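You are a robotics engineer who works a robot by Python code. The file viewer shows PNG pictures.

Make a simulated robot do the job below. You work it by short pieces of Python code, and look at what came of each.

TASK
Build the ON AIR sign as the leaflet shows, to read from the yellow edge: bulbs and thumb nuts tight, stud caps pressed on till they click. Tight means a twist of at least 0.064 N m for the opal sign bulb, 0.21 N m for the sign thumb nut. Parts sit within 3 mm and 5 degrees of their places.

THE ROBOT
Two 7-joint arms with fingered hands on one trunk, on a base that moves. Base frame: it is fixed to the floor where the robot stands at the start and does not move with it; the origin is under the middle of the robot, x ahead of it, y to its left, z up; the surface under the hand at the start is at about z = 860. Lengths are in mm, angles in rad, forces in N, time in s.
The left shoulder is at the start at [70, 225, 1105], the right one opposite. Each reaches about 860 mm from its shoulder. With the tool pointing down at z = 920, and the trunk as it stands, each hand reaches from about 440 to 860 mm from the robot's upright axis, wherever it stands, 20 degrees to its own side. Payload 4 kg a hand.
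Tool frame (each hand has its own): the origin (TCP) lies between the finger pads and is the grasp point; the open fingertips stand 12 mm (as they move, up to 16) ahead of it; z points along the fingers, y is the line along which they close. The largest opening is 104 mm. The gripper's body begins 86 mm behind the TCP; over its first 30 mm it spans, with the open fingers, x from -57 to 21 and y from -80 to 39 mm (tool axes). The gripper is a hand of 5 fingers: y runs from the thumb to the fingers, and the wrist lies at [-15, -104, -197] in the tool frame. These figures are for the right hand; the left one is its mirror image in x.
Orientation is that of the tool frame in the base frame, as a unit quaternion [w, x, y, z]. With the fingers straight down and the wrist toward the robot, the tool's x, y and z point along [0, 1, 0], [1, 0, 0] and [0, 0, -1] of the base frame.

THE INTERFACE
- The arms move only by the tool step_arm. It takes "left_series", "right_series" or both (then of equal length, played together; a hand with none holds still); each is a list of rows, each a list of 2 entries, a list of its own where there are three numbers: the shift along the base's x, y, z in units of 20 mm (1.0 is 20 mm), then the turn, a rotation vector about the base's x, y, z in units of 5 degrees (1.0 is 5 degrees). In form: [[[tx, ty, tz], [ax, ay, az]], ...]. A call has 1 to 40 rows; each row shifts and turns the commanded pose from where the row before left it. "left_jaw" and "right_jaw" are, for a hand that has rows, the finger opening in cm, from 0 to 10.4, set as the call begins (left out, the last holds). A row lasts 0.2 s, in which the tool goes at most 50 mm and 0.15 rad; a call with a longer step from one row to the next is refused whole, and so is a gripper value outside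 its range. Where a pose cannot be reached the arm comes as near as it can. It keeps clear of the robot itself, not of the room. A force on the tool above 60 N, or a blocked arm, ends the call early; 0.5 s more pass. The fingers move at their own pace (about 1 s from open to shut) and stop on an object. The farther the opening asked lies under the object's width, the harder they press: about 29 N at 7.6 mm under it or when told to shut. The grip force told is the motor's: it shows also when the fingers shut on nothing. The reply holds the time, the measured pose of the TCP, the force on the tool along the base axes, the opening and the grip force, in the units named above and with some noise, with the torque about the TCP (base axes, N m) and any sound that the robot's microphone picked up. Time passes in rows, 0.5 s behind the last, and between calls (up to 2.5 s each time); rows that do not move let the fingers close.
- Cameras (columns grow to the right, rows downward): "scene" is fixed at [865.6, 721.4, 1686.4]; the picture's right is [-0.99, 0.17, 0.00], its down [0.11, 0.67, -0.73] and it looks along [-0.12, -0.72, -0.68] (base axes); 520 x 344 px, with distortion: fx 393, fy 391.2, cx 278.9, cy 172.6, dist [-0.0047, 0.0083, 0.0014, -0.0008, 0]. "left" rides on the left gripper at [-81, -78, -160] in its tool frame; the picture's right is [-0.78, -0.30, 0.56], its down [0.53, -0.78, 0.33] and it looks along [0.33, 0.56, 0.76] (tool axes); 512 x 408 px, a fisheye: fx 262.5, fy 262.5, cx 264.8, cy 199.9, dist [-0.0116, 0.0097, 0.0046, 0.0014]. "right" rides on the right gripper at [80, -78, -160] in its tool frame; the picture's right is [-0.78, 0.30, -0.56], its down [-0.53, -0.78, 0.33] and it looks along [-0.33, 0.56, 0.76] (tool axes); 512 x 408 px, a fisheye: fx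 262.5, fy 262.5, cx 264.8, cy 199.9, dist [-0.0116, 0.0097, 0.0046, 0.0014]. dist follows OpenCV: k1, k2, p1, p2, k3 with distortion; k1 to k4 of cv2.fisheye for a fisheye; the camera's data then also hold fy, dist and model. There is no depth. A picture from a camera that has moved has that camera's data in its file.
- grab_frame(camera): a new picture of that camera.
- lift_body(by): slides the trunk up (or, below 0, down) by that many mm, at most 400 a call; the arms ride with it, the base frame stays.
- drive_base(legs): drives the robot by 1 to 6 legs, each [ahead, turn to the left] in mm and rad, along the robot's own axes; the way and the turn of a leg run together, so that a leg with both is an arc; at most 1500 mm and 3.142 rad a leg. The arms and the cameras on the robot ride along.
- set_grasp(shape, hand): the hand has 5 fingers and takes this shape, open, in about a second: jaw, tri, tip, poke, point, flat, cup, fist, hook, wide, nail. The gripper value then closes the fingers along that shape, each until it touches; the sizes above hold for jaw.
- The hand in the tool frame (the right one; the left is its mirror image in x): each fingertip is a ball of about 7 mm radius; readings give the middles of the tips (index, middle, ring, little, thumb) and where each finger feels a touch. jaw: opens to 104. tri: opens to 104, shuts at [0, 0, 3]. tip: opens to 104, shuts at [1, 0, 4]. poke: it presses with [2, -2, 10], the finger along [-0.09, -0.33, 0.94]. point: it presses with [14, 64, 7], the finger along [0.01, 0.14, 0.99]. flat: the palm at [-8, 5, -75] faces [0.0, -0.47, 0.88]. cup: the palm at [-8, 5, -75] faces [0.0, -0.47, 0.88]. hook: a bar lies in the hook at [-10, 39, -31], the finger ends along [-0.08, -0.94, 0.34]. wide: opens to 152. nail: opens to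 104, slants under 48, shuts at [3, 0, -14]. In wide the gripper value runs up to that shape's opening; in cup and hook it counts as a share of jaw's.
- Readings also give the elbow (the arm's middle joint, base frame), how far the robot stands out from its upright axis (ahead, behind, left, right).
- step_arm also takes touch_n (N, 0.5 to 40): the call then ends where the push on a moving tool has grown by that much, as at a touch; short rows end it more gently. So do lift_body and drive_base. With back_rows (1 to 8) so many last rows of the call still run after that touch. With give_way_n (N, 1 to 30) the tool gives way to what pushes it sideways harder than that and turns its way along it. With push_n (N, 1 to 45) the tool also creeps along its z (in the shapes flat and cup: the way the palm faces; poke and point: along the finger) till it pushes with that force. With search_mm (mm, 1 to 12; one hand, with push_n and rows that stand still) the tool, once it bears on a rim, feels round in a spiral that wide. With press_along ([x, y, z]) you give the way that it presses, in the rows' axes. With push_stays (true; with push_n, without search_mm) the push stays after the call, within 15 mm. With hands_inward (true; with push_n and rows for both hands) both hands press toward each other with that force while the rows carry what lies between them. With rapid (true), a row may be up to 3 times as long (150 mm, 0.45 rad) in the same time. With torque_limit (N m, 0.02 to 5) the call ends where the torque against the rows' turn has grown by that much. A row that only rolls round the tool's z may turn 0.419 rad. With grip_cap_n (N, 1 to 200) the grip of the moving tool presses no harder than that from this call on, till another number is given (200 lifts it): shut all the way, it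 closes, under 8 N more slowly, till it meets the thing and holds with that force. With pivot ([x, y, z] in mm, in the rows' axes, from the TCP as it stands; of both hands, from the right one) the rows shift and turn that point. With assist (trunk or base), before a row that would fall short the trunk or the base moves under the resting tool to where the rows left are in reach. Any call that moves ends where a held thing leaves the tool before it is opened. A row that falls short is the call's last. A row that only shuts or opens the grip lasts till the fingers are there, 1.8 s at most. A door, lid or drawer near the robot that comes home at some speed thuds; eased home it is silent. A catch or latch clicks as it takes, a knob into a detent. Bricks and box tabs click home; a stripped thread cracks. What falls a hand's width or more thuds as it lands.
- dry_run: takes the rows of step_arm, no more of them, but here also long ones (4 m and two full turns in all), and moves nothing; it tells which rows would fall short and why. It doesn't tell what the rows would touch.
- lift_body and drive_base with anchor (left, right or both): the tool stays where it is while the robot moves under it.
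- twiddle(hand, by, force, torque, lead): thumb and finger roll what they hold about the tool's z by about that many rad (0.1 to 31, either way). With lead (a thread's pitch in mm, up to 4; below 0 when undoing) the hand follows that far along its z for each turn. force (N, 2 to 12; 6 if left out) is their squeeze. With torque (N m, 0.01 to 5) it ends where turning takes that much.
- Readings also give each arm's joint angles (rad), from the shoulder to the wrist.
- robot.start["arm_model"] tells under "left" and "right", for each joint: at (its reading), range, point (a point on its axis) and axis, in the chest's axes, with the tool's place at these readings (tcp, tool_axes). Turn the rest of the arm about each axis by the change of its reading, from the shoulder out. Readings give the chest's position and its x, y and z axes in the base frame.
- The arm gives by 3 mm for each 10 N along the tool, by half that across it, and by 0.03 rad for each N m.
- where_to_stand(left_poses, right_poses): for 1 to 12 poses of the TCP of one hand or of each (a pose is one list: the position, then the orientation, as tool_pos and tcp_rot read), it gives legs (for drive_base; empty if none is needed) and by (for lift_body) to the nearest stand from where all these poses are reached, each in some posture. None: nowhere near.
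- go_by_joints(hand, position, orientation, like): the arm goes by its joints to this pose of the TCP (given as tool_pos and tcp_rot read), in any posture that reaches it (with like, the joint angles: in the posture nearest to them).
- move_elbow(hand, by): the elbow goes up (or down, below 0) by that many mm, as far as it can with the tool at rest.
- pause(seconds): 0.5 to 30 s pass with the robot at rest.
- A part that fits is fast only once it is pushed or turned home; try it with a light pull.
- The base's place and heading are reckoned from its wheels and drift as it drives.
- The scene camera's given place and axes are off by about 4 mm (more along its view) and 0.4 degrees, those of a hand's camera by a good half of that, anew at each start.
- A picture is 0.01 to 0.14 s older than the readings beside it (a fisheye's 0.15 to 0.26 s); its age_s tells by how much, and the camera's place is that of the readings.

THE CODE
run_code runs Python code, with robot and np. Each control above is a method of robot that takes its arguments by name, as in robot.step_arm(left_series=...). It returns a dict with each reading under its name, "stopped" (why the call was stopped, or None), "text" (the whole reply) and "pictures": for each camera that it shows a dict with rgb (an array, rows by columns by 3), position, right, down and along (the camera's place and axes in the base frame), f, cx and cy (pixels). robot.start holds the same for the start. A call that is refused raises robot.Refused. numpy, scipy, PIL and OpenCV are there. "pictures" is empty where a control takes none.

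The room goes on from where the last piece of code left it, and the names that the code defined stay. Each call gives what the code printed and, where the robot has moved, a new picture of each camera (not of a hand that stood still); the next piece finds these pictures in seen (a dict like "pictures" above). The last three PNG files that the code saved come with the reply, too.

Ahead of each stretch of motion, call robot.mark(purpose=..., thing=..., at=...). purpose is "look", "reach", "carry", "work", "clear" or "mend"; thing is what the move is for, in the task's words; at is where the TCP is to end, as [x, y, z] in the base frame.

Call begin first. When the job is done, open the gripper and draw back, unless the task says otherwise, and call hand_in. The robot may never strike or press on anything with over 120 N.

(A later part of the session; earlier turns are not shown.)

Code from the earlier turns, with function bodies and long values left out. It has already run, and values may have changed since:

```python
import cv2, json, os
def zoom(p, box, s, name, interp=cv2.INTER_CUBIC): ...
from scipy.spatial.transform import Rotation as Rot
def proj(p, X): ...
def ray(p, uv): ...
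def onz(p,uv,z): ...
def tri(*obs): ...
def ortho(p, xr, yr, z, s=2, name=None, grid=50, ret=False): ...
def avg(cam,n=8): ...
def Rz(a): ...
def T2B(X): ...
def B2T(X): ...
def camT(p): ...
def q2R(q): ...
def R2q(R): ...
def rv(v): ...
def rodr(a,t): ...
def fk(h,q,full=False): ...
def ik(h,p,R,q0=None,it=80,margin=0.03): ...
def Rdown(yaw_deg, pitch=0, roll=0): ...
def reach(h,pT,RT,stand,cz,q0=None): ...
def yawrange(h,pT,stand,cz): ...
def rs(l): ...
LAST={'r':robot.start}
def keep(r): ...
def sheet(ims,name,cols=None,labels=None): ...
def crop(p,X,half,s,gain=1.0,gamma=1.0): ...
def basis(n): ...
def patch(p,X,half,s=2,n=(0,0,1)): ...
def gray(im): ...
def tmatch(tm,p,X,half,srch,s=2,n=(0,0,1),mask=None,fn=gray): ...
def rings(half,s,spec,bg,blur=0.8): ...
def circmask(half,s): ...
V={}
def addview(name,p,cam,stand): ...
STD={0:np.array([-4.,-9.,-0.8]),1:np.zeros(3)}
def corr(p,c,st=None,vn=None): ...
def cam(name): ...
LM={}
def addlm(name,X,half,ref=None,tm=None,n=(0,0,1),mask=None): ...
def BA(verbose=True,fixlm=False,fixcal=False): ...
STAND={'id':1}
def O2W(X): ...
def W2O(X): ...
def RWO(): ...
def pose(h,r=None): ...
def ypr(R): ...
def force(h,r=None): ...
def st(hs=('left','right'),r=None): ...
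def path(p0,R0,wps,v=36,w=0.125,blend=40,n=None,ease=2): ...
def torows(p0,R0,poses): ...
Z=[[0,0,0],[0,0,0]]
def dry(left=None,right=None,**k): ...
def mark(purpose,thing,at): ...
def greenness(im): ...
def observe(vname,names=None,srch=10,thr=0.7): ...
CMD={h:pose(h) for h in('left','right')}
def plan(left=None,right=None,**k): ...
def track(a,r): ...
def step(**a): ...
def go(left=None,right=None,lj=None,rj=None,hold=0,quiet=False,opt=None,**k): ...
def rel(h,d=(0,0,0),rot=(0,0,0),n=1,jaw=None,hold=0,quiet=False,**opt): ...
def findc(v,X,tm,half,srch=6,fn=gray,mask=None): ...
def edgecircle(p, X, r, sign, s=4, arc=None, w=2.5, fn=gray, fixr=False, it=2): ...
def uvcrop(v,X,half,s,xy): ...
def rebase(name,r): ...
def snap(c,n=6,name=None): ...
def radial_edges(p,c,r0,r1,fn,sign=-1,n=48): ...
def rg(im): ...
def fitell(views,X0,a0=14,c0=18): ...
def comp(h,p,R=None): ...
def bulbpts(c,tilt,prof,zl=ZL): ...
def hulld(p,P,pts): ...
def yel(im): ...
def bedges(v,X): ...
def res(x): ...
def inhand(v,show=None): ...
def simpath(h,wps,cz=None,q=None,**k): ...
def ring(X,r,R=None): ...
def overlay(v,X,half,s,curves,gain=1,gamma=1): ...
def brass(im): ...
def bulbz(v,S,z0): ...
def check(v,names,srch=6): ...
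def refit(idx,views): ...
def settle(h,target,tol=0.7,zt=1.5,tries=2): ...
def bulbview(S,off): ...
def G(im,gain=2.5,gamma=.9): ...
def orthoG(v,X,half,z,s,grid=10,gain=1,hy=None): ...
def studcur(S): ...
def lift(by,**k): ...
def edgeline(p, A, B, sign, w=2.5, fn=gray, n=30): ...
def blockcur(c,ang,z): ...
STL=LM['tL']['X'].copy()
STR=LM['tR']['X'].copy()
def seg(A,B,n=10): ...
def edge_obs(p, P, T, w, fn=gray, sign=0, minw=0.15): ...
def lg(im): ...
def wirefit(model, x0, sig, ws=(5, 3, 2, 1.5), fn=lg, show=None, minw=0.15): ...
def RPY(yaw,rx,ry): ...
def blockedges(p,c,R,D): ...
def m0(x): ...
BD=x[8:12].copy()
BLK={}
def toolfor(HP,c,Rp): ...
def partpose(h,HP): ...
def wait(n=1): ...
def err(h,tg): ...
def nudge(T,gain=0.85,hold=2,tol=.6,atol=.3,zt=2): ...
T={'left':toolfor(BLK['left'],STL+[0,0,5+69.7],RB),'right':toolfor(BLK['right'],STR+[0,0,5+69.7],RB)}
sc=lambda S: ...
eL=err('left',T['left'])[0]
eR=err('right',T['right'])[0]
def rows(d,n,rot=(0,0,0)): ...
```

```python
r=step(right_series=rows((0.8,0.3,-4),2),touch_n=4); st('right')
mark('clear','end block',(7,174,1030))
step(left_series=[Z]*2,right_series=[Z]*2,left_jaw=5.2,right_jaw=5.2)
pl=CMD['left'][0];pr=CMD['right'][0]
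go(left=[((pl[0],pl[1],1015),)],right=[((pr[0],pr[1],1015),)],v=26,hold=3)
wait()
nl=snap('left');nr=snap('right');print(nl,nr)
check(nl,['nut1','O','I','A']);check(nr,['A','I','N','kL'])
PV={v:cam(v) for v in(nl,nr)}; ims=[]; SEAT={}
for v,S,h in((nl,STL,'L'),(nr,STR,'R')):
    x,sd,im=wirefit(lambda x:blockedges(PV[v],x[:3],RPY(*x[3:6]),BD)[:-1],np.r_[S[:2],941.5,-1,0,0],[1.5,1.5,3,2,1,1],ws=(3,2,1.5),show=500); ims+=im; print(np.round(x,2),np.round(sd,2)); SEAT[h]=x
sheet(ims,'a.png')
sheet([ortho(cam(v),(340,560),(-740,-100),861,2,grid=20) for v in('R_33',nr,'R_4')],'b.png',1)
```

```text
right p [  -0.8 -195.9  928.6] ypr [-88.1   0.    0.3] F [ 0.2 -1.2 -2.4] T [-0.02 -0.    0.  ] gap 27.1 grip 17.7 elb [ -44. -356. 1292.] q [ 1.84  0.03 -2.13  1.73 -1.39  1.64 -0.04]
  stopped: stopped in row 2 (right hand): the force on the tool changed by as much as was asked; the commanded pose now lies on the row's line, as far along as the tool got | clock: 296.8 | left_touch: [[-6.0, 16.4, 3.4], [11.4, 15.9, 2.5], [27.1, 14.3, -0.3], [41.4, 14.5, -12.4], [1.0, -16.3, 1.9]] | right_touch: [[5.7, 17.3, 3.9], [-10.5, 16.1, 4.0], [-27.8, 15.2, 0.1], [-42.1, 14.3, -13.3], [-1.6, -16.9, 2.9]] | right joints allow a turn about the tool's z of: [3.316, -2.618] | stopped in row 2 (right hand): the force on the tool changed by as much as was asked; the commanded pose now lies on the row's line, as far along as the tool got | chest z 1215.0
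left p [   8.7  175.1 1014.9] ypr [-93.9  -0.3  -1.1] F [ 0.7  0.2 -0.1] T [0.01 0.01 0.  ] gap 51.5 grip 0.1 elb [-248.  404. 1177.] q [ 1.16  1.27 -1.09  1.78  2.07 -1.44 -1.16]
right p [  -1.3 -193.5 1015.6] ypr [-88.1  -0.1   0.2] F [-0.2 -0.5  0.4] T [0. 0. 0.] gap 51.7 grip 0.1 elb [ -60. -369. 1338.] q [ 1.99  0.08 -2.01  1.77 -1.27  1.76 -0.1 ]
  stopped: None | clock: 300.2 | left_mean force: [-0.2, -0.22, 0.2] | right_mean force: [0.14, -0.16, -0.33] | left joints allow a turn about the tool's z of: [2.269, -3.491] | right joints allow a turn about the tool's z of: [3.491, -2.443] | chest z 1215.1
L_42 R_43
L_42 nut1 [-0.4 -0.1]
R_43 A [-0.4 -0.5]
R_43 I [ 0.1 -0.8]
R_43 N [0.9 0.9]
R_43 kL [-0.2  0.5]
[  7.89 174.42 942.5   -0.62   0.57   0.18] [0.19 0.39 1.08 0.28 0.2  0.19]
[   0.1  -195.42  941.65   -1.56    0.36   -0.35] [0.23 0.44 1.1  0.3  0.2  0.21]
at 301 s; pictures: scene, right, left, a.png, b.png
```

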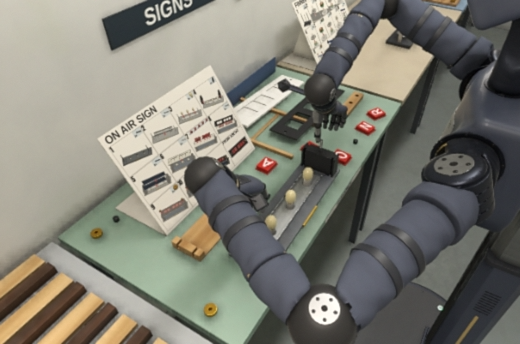

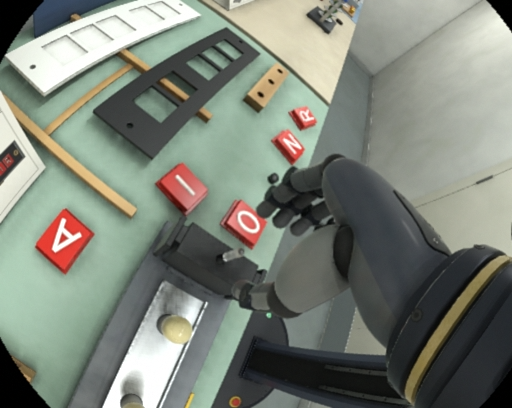

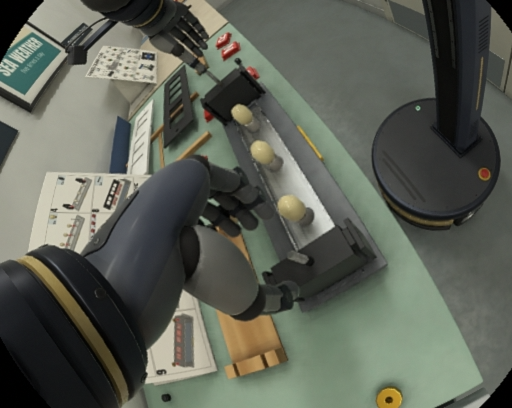

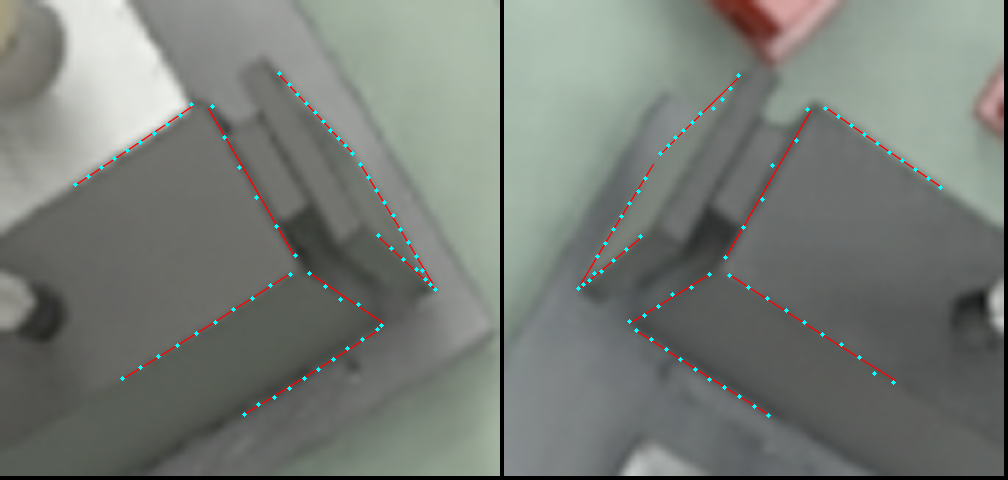

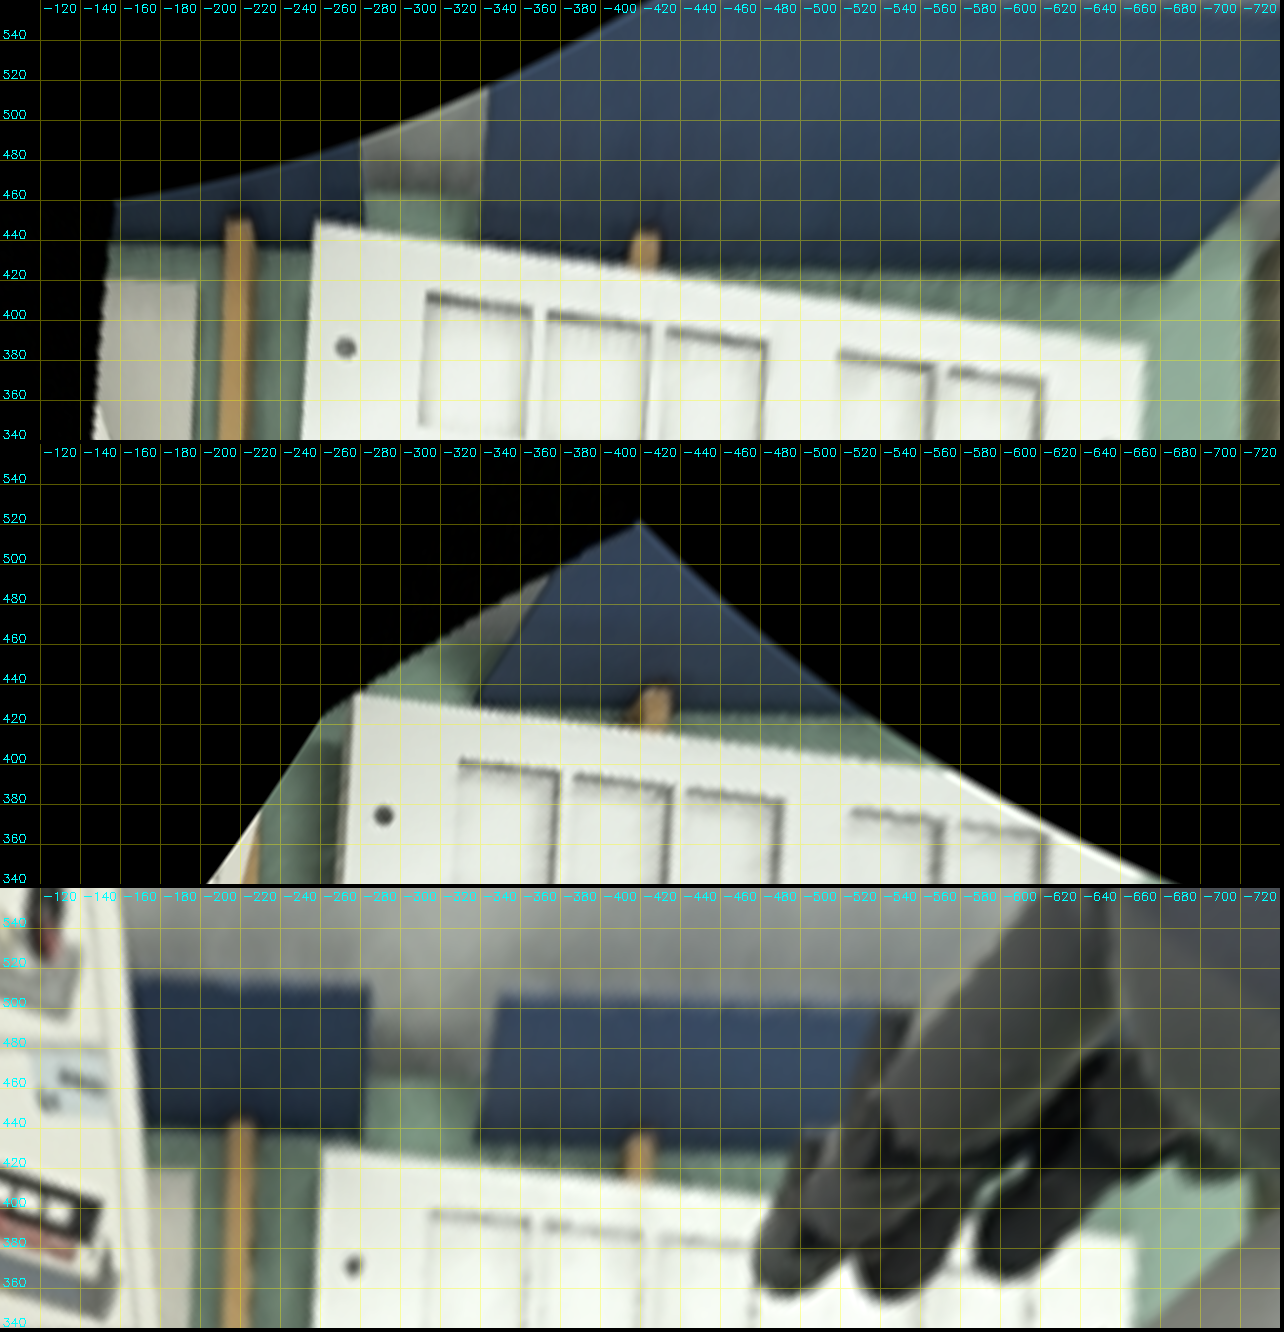

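```python
def gridzoom(v,box,s,step=10,gain=1):
    p=cam(v) if isinstance(v,str) else v; x0,y0,x1,y1=box
    M=np.array([[1/s,0,x0],[0,1/s,y0]]); im=cv2.warpAffine(G(p['rgb'],gain,1),M,(int((x1-x0)*s),int((y1-y0)*s)),flags=cv2.INTER_CUBIC|cv2.WARP_INVERSE_MAP); ov=im.copy()
    for x in range(int(np.ceil(x0/step)*step),x1,step): cv2.line(ov,(int((x-x0)*s),0),(int((x-x0)*s),im.shape[0]),(255,255,0),1)
    for y in range(int(np.ceil(y0/step)*step),y1,step): cv2.line(ov,(0,int((y-y0)*s)),(im.shape[1],int((y-y0)*s)),(255,255,0),1)
    im=cv2.addWeighted(ov,.25,im,.75,0)
    for x in range(int(np.ceil(x0/step)*step),x1,step): cv2.putText(im,str(x),(int((x-x0)*s)+1,11),0,.38,(255,0,255),1)
    for y in range(int(np.ceil(y0/step)*step),y1,step): cv2.putText(im,str(y),(1,int((y-y0)*s)-2),0,.38,(255,0,255),1)
    return im
sheet([gridzoom('S0',(90,0,290,150),4.5),gridzoom('R0',(260,0,480,190),4)],'a.png')
sheet([gridzoom('R1',(130,0,400,170),3.6),gridzoom('L_42',(0,10,190,200),4)],'b.png')
sheet([gridzoom('L_30',(0,0,250,200),3.6),gridzoom('R_28',(320,0,500,230),3.6)],'c.png')
```

```text
at 301 s; pictures: a.png, b.png, c.png
```

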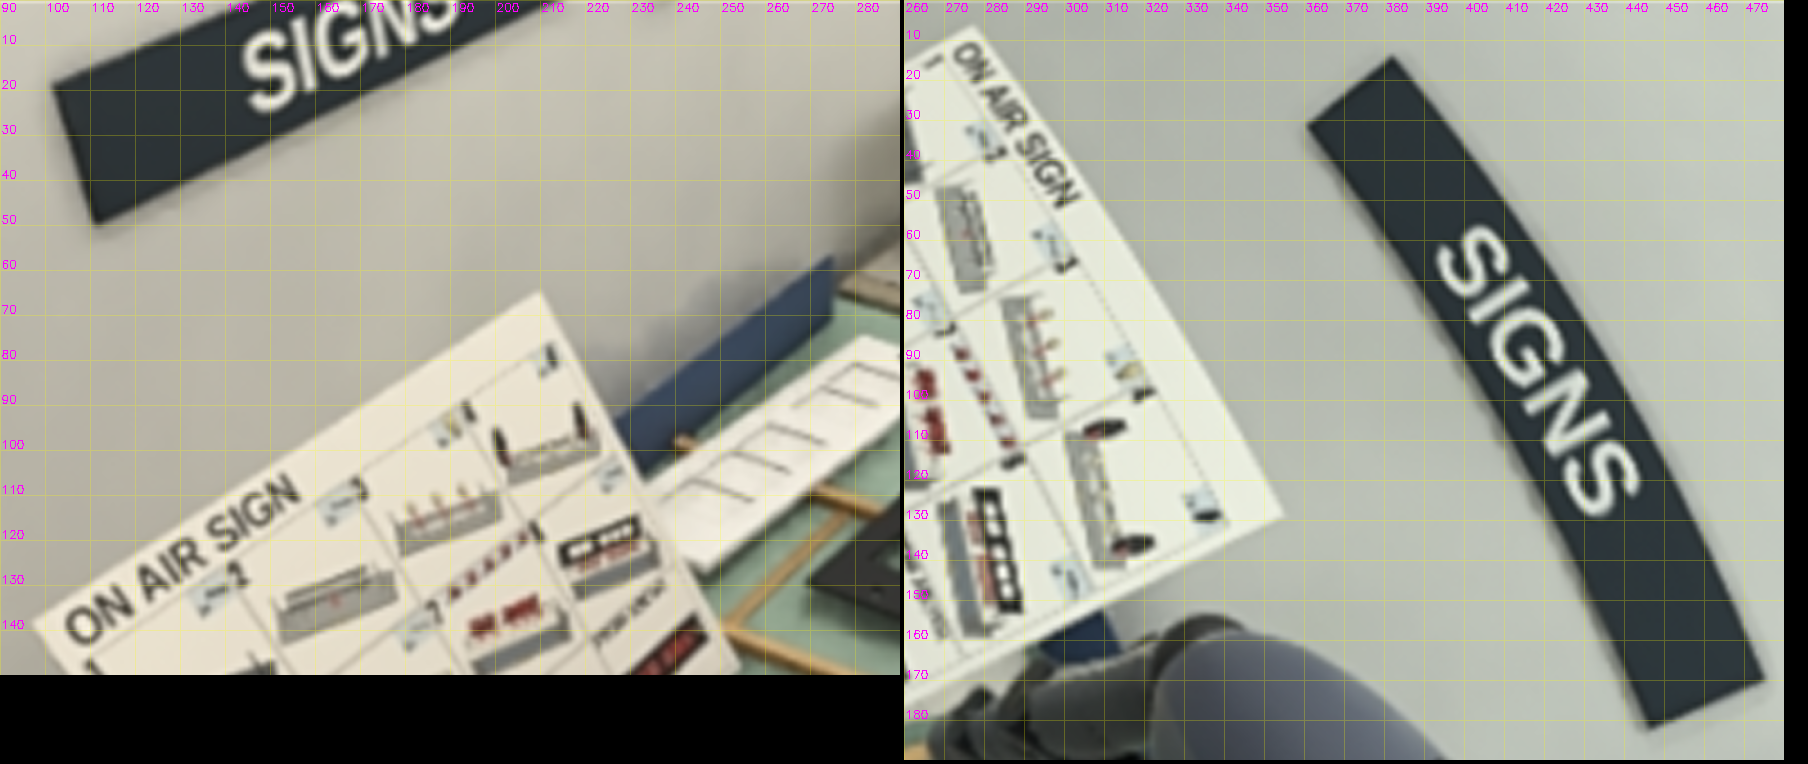

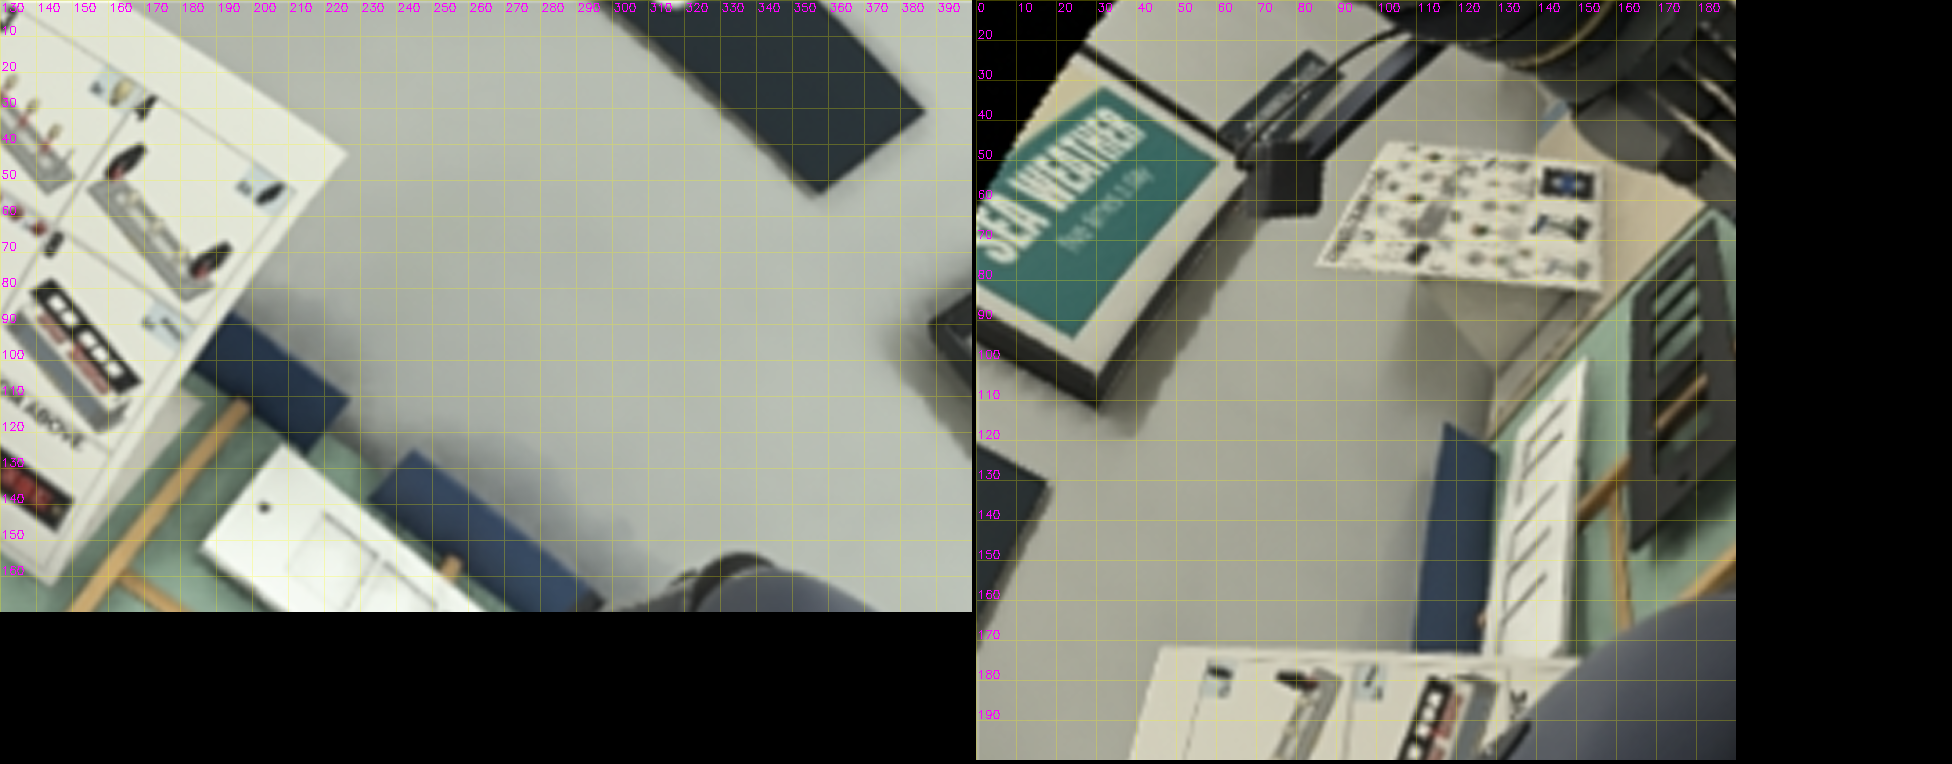

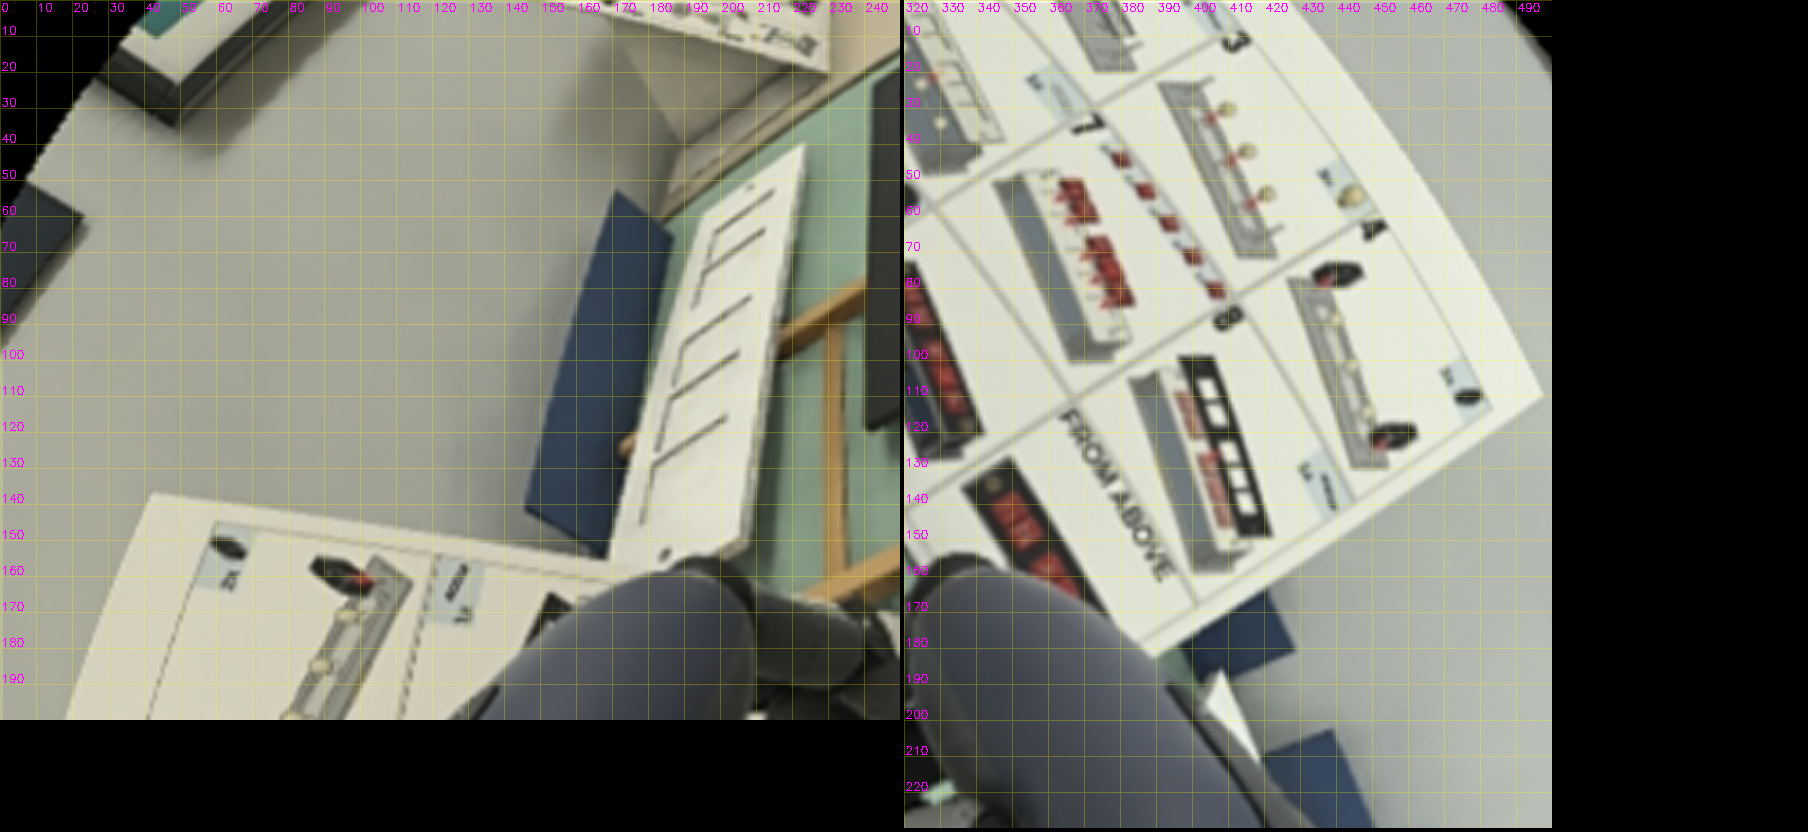

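```python
def T3(name,*o):
    X,e=tri(*[(cam(v),np.array(u,float)) for v,u in o]); print(name,np.round(X,1),[a.tolist() for a in e]); return X
T3('sign TL',('S0',(101.5,19)),('R0',(382,14.2)))
T3('sign BL',('S0',(111,50)),('R0',(360.7,31.5)))
T3('sign BR',('R0',(446,182)),('R1',(357.5,54.2)),('L_42',(18,130.5)),('L_30',(23.3,59.7)))
T3('poster BL',('R1',(387.5,90)),('L_42',(30.5,112)),('L_30',(48,35.5)))
T3('leaf TR',('S0',(210,64.7)),('R0',(355,129)),('R1',(226.7,42.8)),('L_42',(46,171.7)),('L_30',(42,136.7)),('R_28',(497.7,109.7)))
T3('leaf BR',('R1',(144,162)),('R_28',(389.3,182.7)))
T3('p1 TR',('S0',(275.2,56.7)),('L_42',(117.3,115.3)),('L_30',(170.8,52.5)))
T3('p1 BR',('S0',(275.2,70.5)),('L_42',(130.3,124)),('L_30',(187,66.3)))
T3('p1 TL',('R1',(245,124.7)),('L_30',(145.7,141.2)),('R_28',(439,202.5)))
T3('p2 TR',('R1',(227,110.8)),('R_28',(428.8,180.6)))
print(onz(cam('R1'),(222,119),860.4),onz(cam('R1'),(236,129.5),860.4))
sheet([ortho(cam('S0'),(400,520),(230,420),860.4,4,grid=20),ortho(cam('L_2'),(400,520),(230,420),860.4,4,grid=20)],'a.png')
```

```text
sign TL [ 495.4   38.8 1316.1] [[-0.1, -0.2], [-0.2, 0.1]]
sign BL [ 494.5   38.6 1238.5] [[-0.1, -0.3], [-0.2, 0.1]]
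sign BR [ 477.9 -400.3 1238. ] [[-0.0, 0.4], [-0.2, -0.2], [0.0, -0.2], [-0.3, 0.3]]
poster BL [ 476.7 -503.  1233. ] [[-0.0, -0.0], [-0.1, 0.2], [0.1, -0.3]]
leaf TR [ 376.7 -196.  1123.7] [[-0.1, -0.4], [0.1, -0.0], [-0.3, -0.2], [0.3, -0.2], [0.0, -0.1], [-0.5, 0.1]]
leaf BR [ 196.9 -186.   941.6] [[-3.1, -7.2], [0.4, 11.5]]
p1 TR [ 421.6 -682.   928.7] [[-0.2, -0.0], [-0.0, -0.3], [0.2, 0.2]]
p1 BR [ 433.1 -701.7  852.8] [[-0.4, -0.0], [0.4, -0.4], [-0.2, -0.0]]
p1 TL [ 435.5 -338.4  927.6] [[-0.0, 0.2], [-0.2, -0.0], [-0.1, -0.1]]
p2 TR [ 437.7 -281.5  928.2] [[0.1, 0.3], [0.0, -0.3]]
[ 472.29172586 -286.03845662  860.4       ] [ 470.42417357 -334.90241253  860.4       ]
at 301 s; pictures: a.png
```

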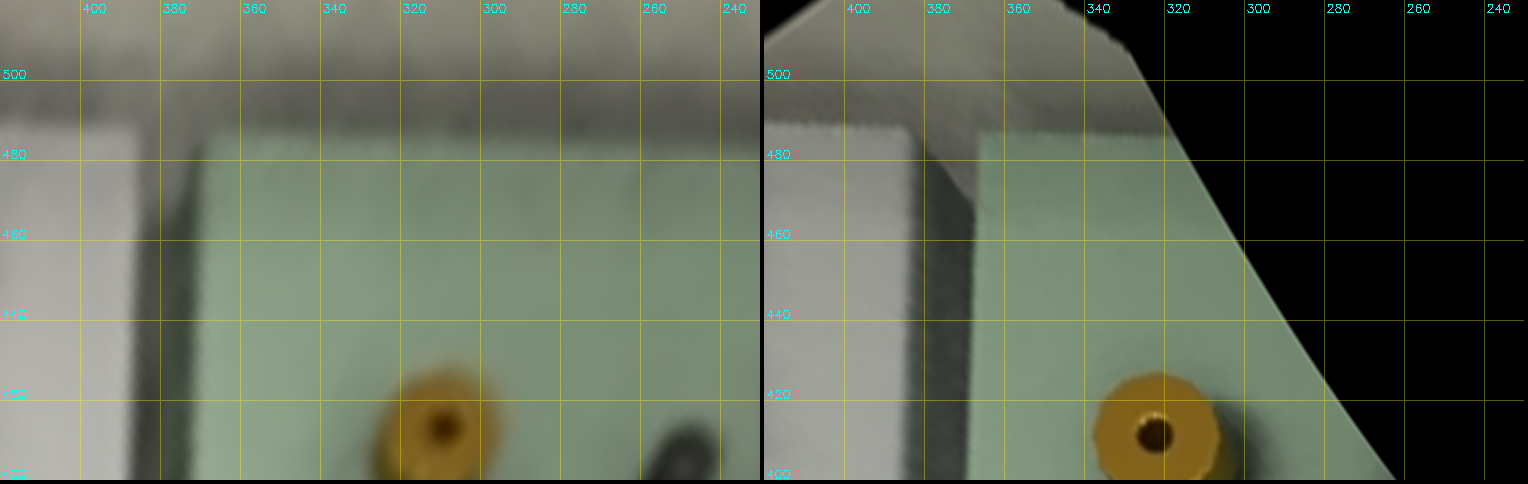

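```python
def toolcam(v):
    p=cam(v); pt,Rt=V[v]['pose']; q=dict(p); q['position']=Rt.T@(p['position']-pt)
    for k in('right','down','along'): q[k]=Rt.T@p[k]
    return q
def planeimg(p,o,e1,e2,r1,r2,s,grid=20,gain=1):
    a=np.arange(r1[0],r1[1],1/s); b=np.arange(r2[0],r2[1],1/s)
    Gp=np.array(o,float)+a[None,:,None]*np.array(e1,float)+b[:,None,None]*np.array(e2,float); uv=proj(p,Gp).astype(np.float32)
    im=cv2.remap(G(p['rgb'],gain,1),uv[...,0],uv[...,1],cv2.INTER_CUBIC); ov=im.copy()
    for x in np.arange(np.ceil(r1[0]/grid)*grid,r1[1],grid): c=int((x-r1[0])*s); cv2.line(ov,(c,0),(c,im.shape[0]),(255,255,0),1)
    for y in np.arange(np.ceil(r2[0]/grid)*grid,r2[1],grid): c=int((y-r2[0])*s); cv2.line(ov,(0,c),(im.shape[1],c),(255,255,0),1)
    im=cv2.addWeighted(ov,.3,im,.7,0)
    for x in np.arange(np.ceil(r1[0]/grid)*grid,r1[1],grid): cv2.putText(im,str(int(x)),(int((x-r1[0])*s)+1,11),0,.38,(255,0,255),1)
    for y in np.arange(np.ceil(r2[0]/grid)*grid,r2[1],grid): cv2.putText(im,str(int(y)),(1,int((y-r2[0])*s)-2),0,.38,(255,0,255),1)
    return im
a=planeimg(toolcam('R_37'),(8,0,0),(0,1,0),(0,0,1),(-90,90),(-140,30),4,gain=1.5)
p,R=V['R_41']['pose']
ns=snap('scene',8); pr,Rr=pose('right')
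b=planeimg(cam('L_40'),p,R[:,0],R[:,2],(-120,140),(-260,40),2.4,gain=1.5)
sheet([a,b],'a.png')
sheet([gridzoom(ns,(250,0,420,170),5)],'b.png')
```

```text
at 301 s; pictures: a.png, b.png
```

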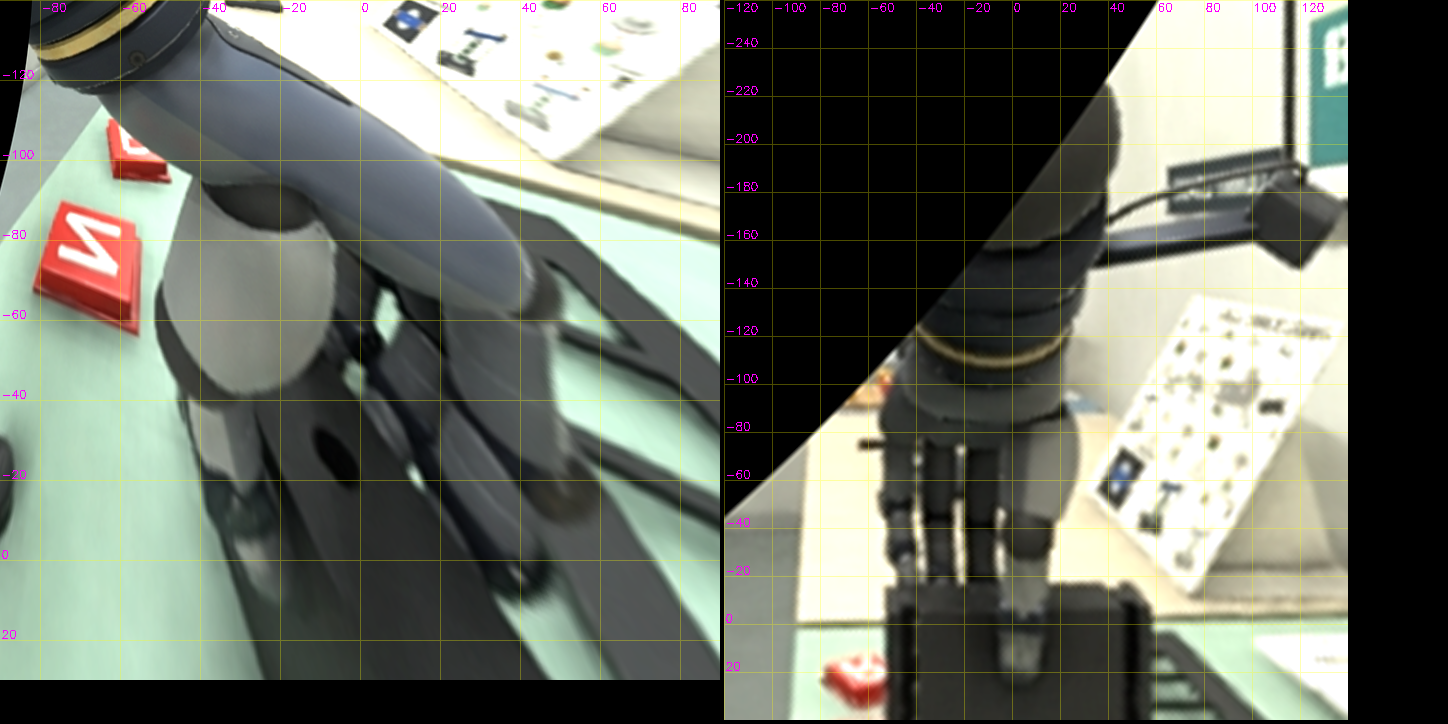

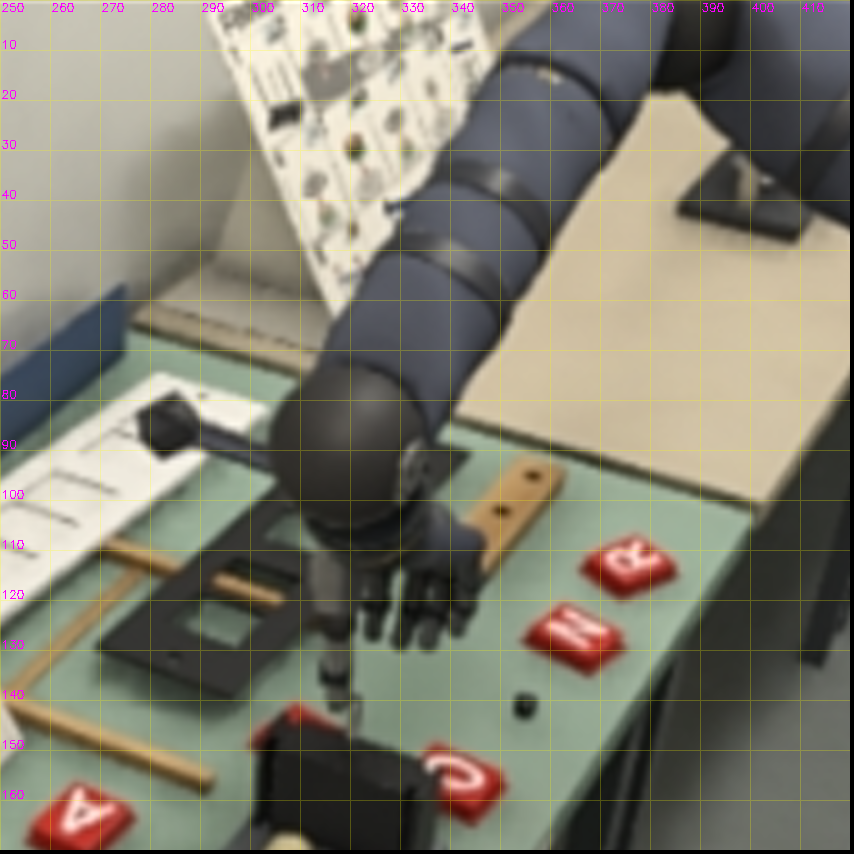

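```python
mark('reach','side panel',(426,-546,908))
r=keep(robot.drive_base(legs=[[75,0]]))
STD[2]=STD[1].copy(); STAND['id']=2
wait(2)
for h in CMD: CMD[h]=pose(h)
st(); print(LAST['r']['stands out'],np.round(O2W(LAST['r']['chest position']),1))
nl=snap('left');nr=snap('right');print(nl,nr)
check(nl,['nut1','nut2','O','I','A'],8);check(nr,['A','I','N','R','O','kL'],8)
```

```text
left p [  82.   172.  1014.9] ypr [-94.   -0.3  -1.1] F [-0.3 -0.8  0.2] T [-0.03  0.01  0.01] gap 51.5 grip 0.0 elb [-174.  401. 1176.] q [ 1.16  1.27 -1.09  1.78  2.07 -1.44 -1.15]
right p [  73.6 -194.8 1016.2] ypr [-88.1   0.    0.3] F [-0.1  0.6 -0.4] T [ 0.01 -0.02 -0.02] gap 51.7 grip 0.1 elb [  13. -374. 1341.] q [ 1.99  0.08 -2.01  1.77 -1.27  1.76 -0.1 ]
  stopped: None | clock: 303.4 | left_mean force: [-0.14, 0.05, -0.13] | right_mean force: [0.04, -0.08, 0.31] | chest z 1214.4
[513.0, 270.0, 606.0, 308.0] [-359.8 -131.6 1214.4]
L_45 R_46
L_45 nut1 [-2.4 -0.7]
L_45 A [-2.2 -1.5]
R_46 A [ 0.2 -0.6]
R_46 I [-0.3 -1.4]
R_46 R [2.3 0.5]
R_46 kL [ 0.6 -0.3]
at 303 s; pictures: scene, right, left
```

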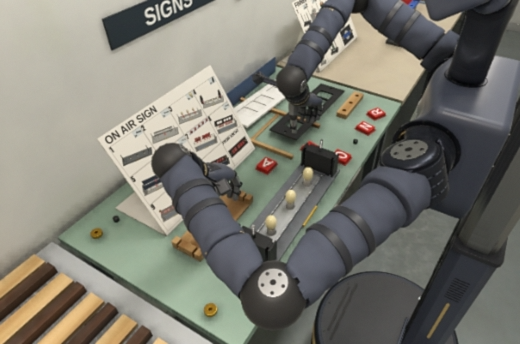

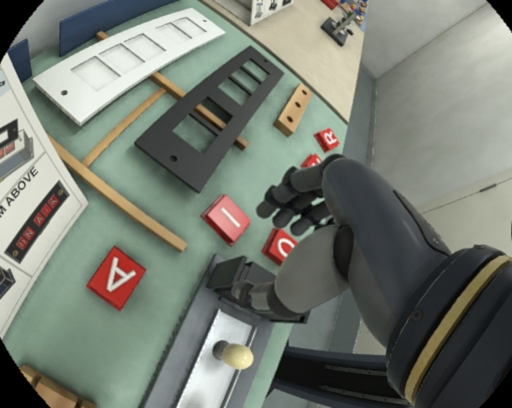

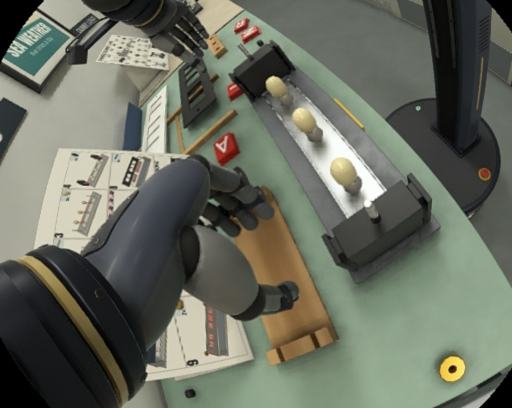

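```python
LM['wL']['X']=np.array([362,-277,892.]); 
for v in('R1','R_33','R_43',nr,'L1'): print(observe(v,['wL'],srch=14,thr=.8)[1],end=' ')
print(observe(nl,['nut1','A'],srch=6,thr=.8)[1],observe(nr,['A','I','kL','R'],srch=6,thr=.8)[1])
for v,ks in(('L_40',['nut1','O','I']),('R_41',['A','I','N','kL']),('R_43',['A','I','N','kL']),('L_42',['nut1'])): observe(v,ks,srch=4,thr=.8)
BA()
for h in CMD: CMD[h]=pose(h)
RP=Rdown(-1.7,25)
wl=[((60,250,1030),Rdown(-92)),((18,335,1000),Rdown(-90))]
wr=[((200,-400,1040),Rdown(-35,10)),((385,-546,990),RP),((422,-546,962),RP)]
simpath('right',wr+[((426,-546,906),)]); dry(left=wl,right=wr+[((426,-546,906),)])
```

```text
[] [] [] [] [] ['L_45 nut1 0.93', 'L_45 A 0.97'] ['R_46 A 0.97', 'R_46 kL 0.91', 'R_46 R 0.92']
cost 97.0 n 422
sL [  5.5  94.3 893.7] [0.2 0.2 1.9] 5
sM [  3.7 -10.6 893.6] [0.2 0.2 1.9] 7
sR [   2.  -115.6  893.4] [0.3 0.2 1.9] 6
bL [152.2 -33.9 928.5] [0.2 0.2 1.9] 13
bR [  48.7 -418.8  928.7] [0.3 0.2 1.9] 7
nut1 [ 17.6 346.8 873.4] [0.3 0.3 1.9] 9
kL [ 169.9 -296.3  887. ] [0.3 0.3 2. ] 7
A [ 150.6 -136.5  875. ] [0.2 0.2 1.9] 15
I [  64.7 -277.   875.1] [0.2 0.2 1.9] 9
O [ -36.  -286.8  875.1] [0.2 0.2 1.9] 7
N [ -51.7 -477.4  874.5] [0.3 0.3 1.9] 9
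R [ -60.1 -579.1  876.2] [0.3 0.4 2. ] 7
f1 [109.5 323.5 860.3] [0.3 0.4 2. ] 4
f2 [213.1 312.9 860.9] [0.3 0.3 2. ] 4
f3 [317.3 302.3 860.7] [0.4 0.4 2. ] 4
nut2 [401.2 314.7 874. ] [0.7 0.4 2. ] 4
tL [  6.6 174.4 985.2] [0.3 0.3 1.9] 4
tR [   0.2 -195.5  985. ] [0.3 0.3 1.9] 3
left [-0.9  -0.06  0.21  0.08  0.12  0.09] [1.08 0.68 1.45 0.05 0.05 0.05]
right [-0.79 -0.85 -0.4  -0.36  0.09 -0.05] [1.07 0.67 1.45 0.04 0.04 0.04]
scene [-2.04 -0.33  0.62  0.15  0.75 -0.35] [1.47 2.24 1.62 0.1  0.07 0.07]
stand 0 [-1.99 -9.65 -0.98]
stand 2 [ 0.85  0.45 -0.14]
big [('L0', 'nut1', [0.47, -0.26]), ('R_11', 'N', [-0.16, 0.68]), ('R_21', 'N', [0.75, -0.28])]
0 [  80. -204. 1017.] [ 2.    0.1  -2.02  1.78 -1.31  1.76 -0.15] 0.0 0.0 elb [  11. -378. 1343.]
3 [ 124. -275. 1026.] [ 2.06  0.3  -2.12  1.93 -1.6   1.68 -0.49] 0.0 0.0 elb [  -7. -442. 1357.]
6 [ 173. -356. 1035.] [ 2.15  0.56 -2.26  2.03 -1.95  1.48 -0.91] 0.0 0.0 elb [ -47. -522. 1361.]
9 [ 241. -432. 1029.] [ 2.15  0.78 -2.4   1.93 -2.29  1.12 -1.28] 0.0 0.0 elb [ -86. -583. 1337.]
12 [ 323. -497. 1007.] [ 2.03  0.86 -2.44  1.62 -2.53  0.64 -1.46] 0.0 0.0 elb [ -88. -601. 1300.]
15 [ 408. -546.  973.] [ 1.75  0.75 -2.36  1.08 -2.67  0.15 -1.49] 0.0 0.0 elb [ -48. -576. 1246.]
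18 [ 426. -546.  906.] [ 1.48  0.67 -2.14  0.83 -2.78  0.08 -1.49] 0.0 0.0 elb [ -30. -553. 1181.]
end [ 1.48  0.67 -2.14  0.83 -2.78  0.08 -1.49] 0.0 0.0
19 rows: every row is in reach
left fingertips at the last pose, as now bent (base frame): [[899.0, 231.0, 996.0], [912.0, 222.0, 997.0], [924.0, 211.0, 1000.0], [934.0, 199.0, 1012.0], [945.0, 280.0, 997.0]]
right fingertips at the last pose, as now bent (base frame): [[709.0, -703.0, 915.0], [699.0, -717.0, 915.0], [687.0, -727.0, 920.0], [675.0, -737.0, 931.0], [658.0, -667.0, 888.0]]
at 303 s; pictures: scene
```

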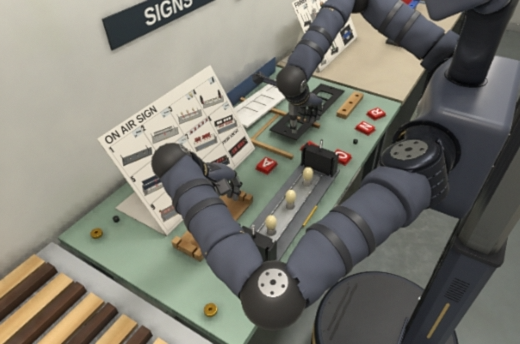

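```python
go(left=wl,right=wr,rj=20,hold=3)
wait(); nr=snap('right');print(nr,LAST['r']['right_fingertips'])
def panelcur(c,R,L=348,H=68,t=5):
    f=lambda P:np.array(P)@R.T+c
    return [(f(np.r_[seg((-t/2,L/2,0),(-t/2,-L/2,0),30),seg((-t/2,-L/2,-H),(-t/2,L/2,-H),30)]),(255,0,0)),(f(seg((t/2,L/2,0),(t/2,-L/2,0),30)),(0,255,0))]
im=overlay(nr,(420,-470,900),170,3,panelcur(np.array([427.5,-511,928.4]),Rz(np.radians(-1.7))),1.3)
sheet([im],'a.png')
```

```text
left p [  18.7  336.8 1000.8] ypr [-90.    0.3  -0. ] F [-0.2  1.   0.1] T [ 0.04  0.02 -0.01] gap 51.5 grip 0.0 elb [-275.  423. 1221.] q [ 1.03  1.63 -1.11  1.61  2.25 -1.5  -1.61]
right p [ 420.9 -546.9  960. ] ypr [-1.6 24.8 -0.3] F [ 0.   0.8 -0.2] T [0.01 0.01 0.02] gap 20.4 grip 0.0 elb [ -41. -574. 1223.] q [ 1.66  0.74 -2.22  0.99 -2.35  0.14 -1.89]
  stopped: None | clock: 307.7 | left_mean force: [-0.23, -0.12, 0.0] | right_mean force: [0.09, -0.13, -0.21] | left joints allow a turn about the tool's z of: [1.745, -1.396] | right joints allow a turn about the tool's z of: [1.571, -0.175] | chest z 1212.8
R_47 [[6.1, 16.5, 3.9], [-10.4, 17.2, 3.7], [-27.6, 17.6, 0.0], [-42.2, 20.8, -11.3], [-0.4, -17.9, 3.4]]
at 308 s; pictures: scene, right, left, a.png
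```

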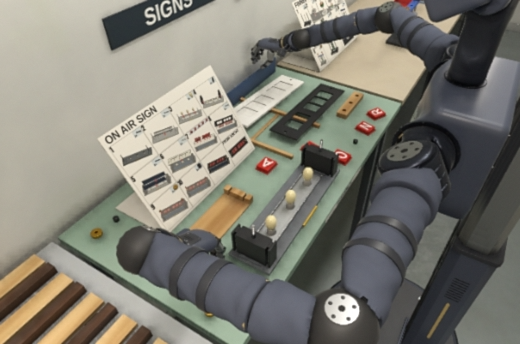

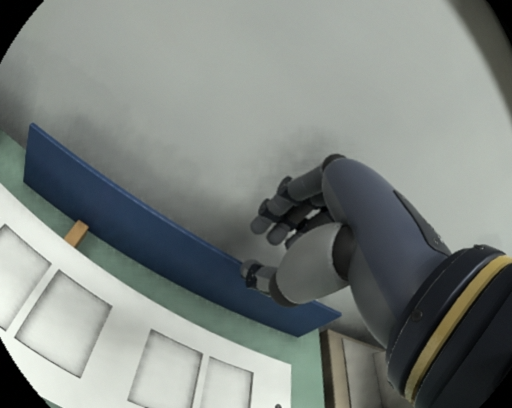

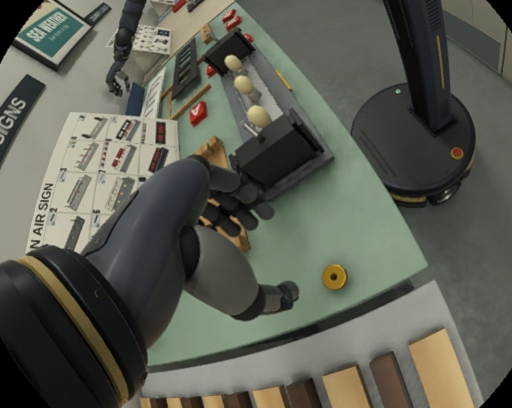

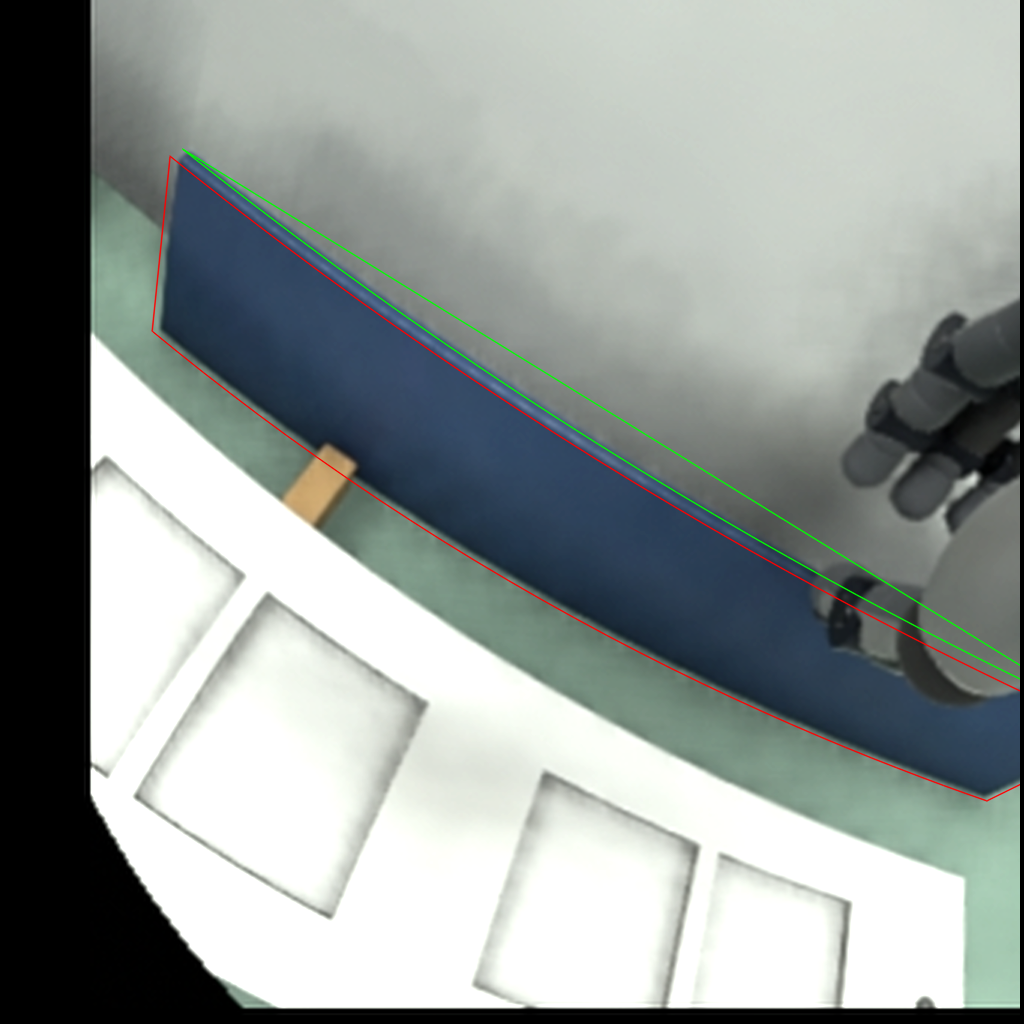

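```python
def paneledges(p,c,R,D,parts,s=-1):
    # panel frame: origin top middle, x thickness, y length; s = side that faces the camera
    L,H,t=D; E=[]
    for k,a,b in parts:
        if k=='top': P=seg((-s*t/2,a,0),(-s*t/2,b,0),max(5,int(abs(a-b)/8)))
        if k=='topn': P=seg((s*t/2,a,0),(s*t/2,b,0),max(5,int(abs(a-b)/8)))
        if k=='bot': P=seg((s*t/2,a,-H),(s*t/2,b,-H),max(5,int(abs(a-b)/8)))
        if k in('L','R'):
            y=L/2 if k=='L' else -L/2; loc=R.T@(p['position']-c); far=(loc[1]-y)*np.sign(y)>0
            P=seg(((-s if far else s)*t/2,y,a),((-s if far else s)*t/2,y,b),8)
        E.append((p,P@R.T+c))
    return E
def blue(im): im=im.astype(np.float32); return np.log(im[...,0]+im[...,1]+20)*60
PV={v:cam(v) for v in(nr,'R_11','R_21','L_30','R_33')}
def m(x):
    c=x[:3];R=RPY(x[3],0,x[4]);D=x[5:8]
    return paneledges(PV[nr],c,R,D,[('top',165,0),('top',-140,-168),('bot',165,110),('bot',75,-165),('L',-4,-64),('R',-4,-64)])+paneledges(PV['R_21'],c,R,D,[('top',20,-165),('bot',-20,-165),('R',-4,-64)])+paneledges(PV['L_30'],c,R,D,[('top',165,-165)])+paneledges(PV['R_33'],c,R,D,[('top',30,-165),('bot',20,-165),('L',-14,-45)])
x,sd,ims=wirefit(m,[428.5,-511,928.4,-1.7,0,346,68,4],[3,3,1,1,.3,4,1.5,1.5],fn=blue,ws=(4,2.5,1.5),show=600); print(np.round(x,2),np.round(sd,2)); P1=x.copy(); PD=x[5:8].copy()
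nl=snap('left'); ims.append(gridzoom(nl,(85,50,155,130),7,gain=1.5))
sheet(ims,'a.png',3)
```

```text
[ 430.01 -511.72  926.77   -1.8     0.07  346.45   66.92    4.61] [0.2  0.17 0.21 0.04 0.23 0.43 0.3  0.38]
at 308 s; pictures: a.png
```

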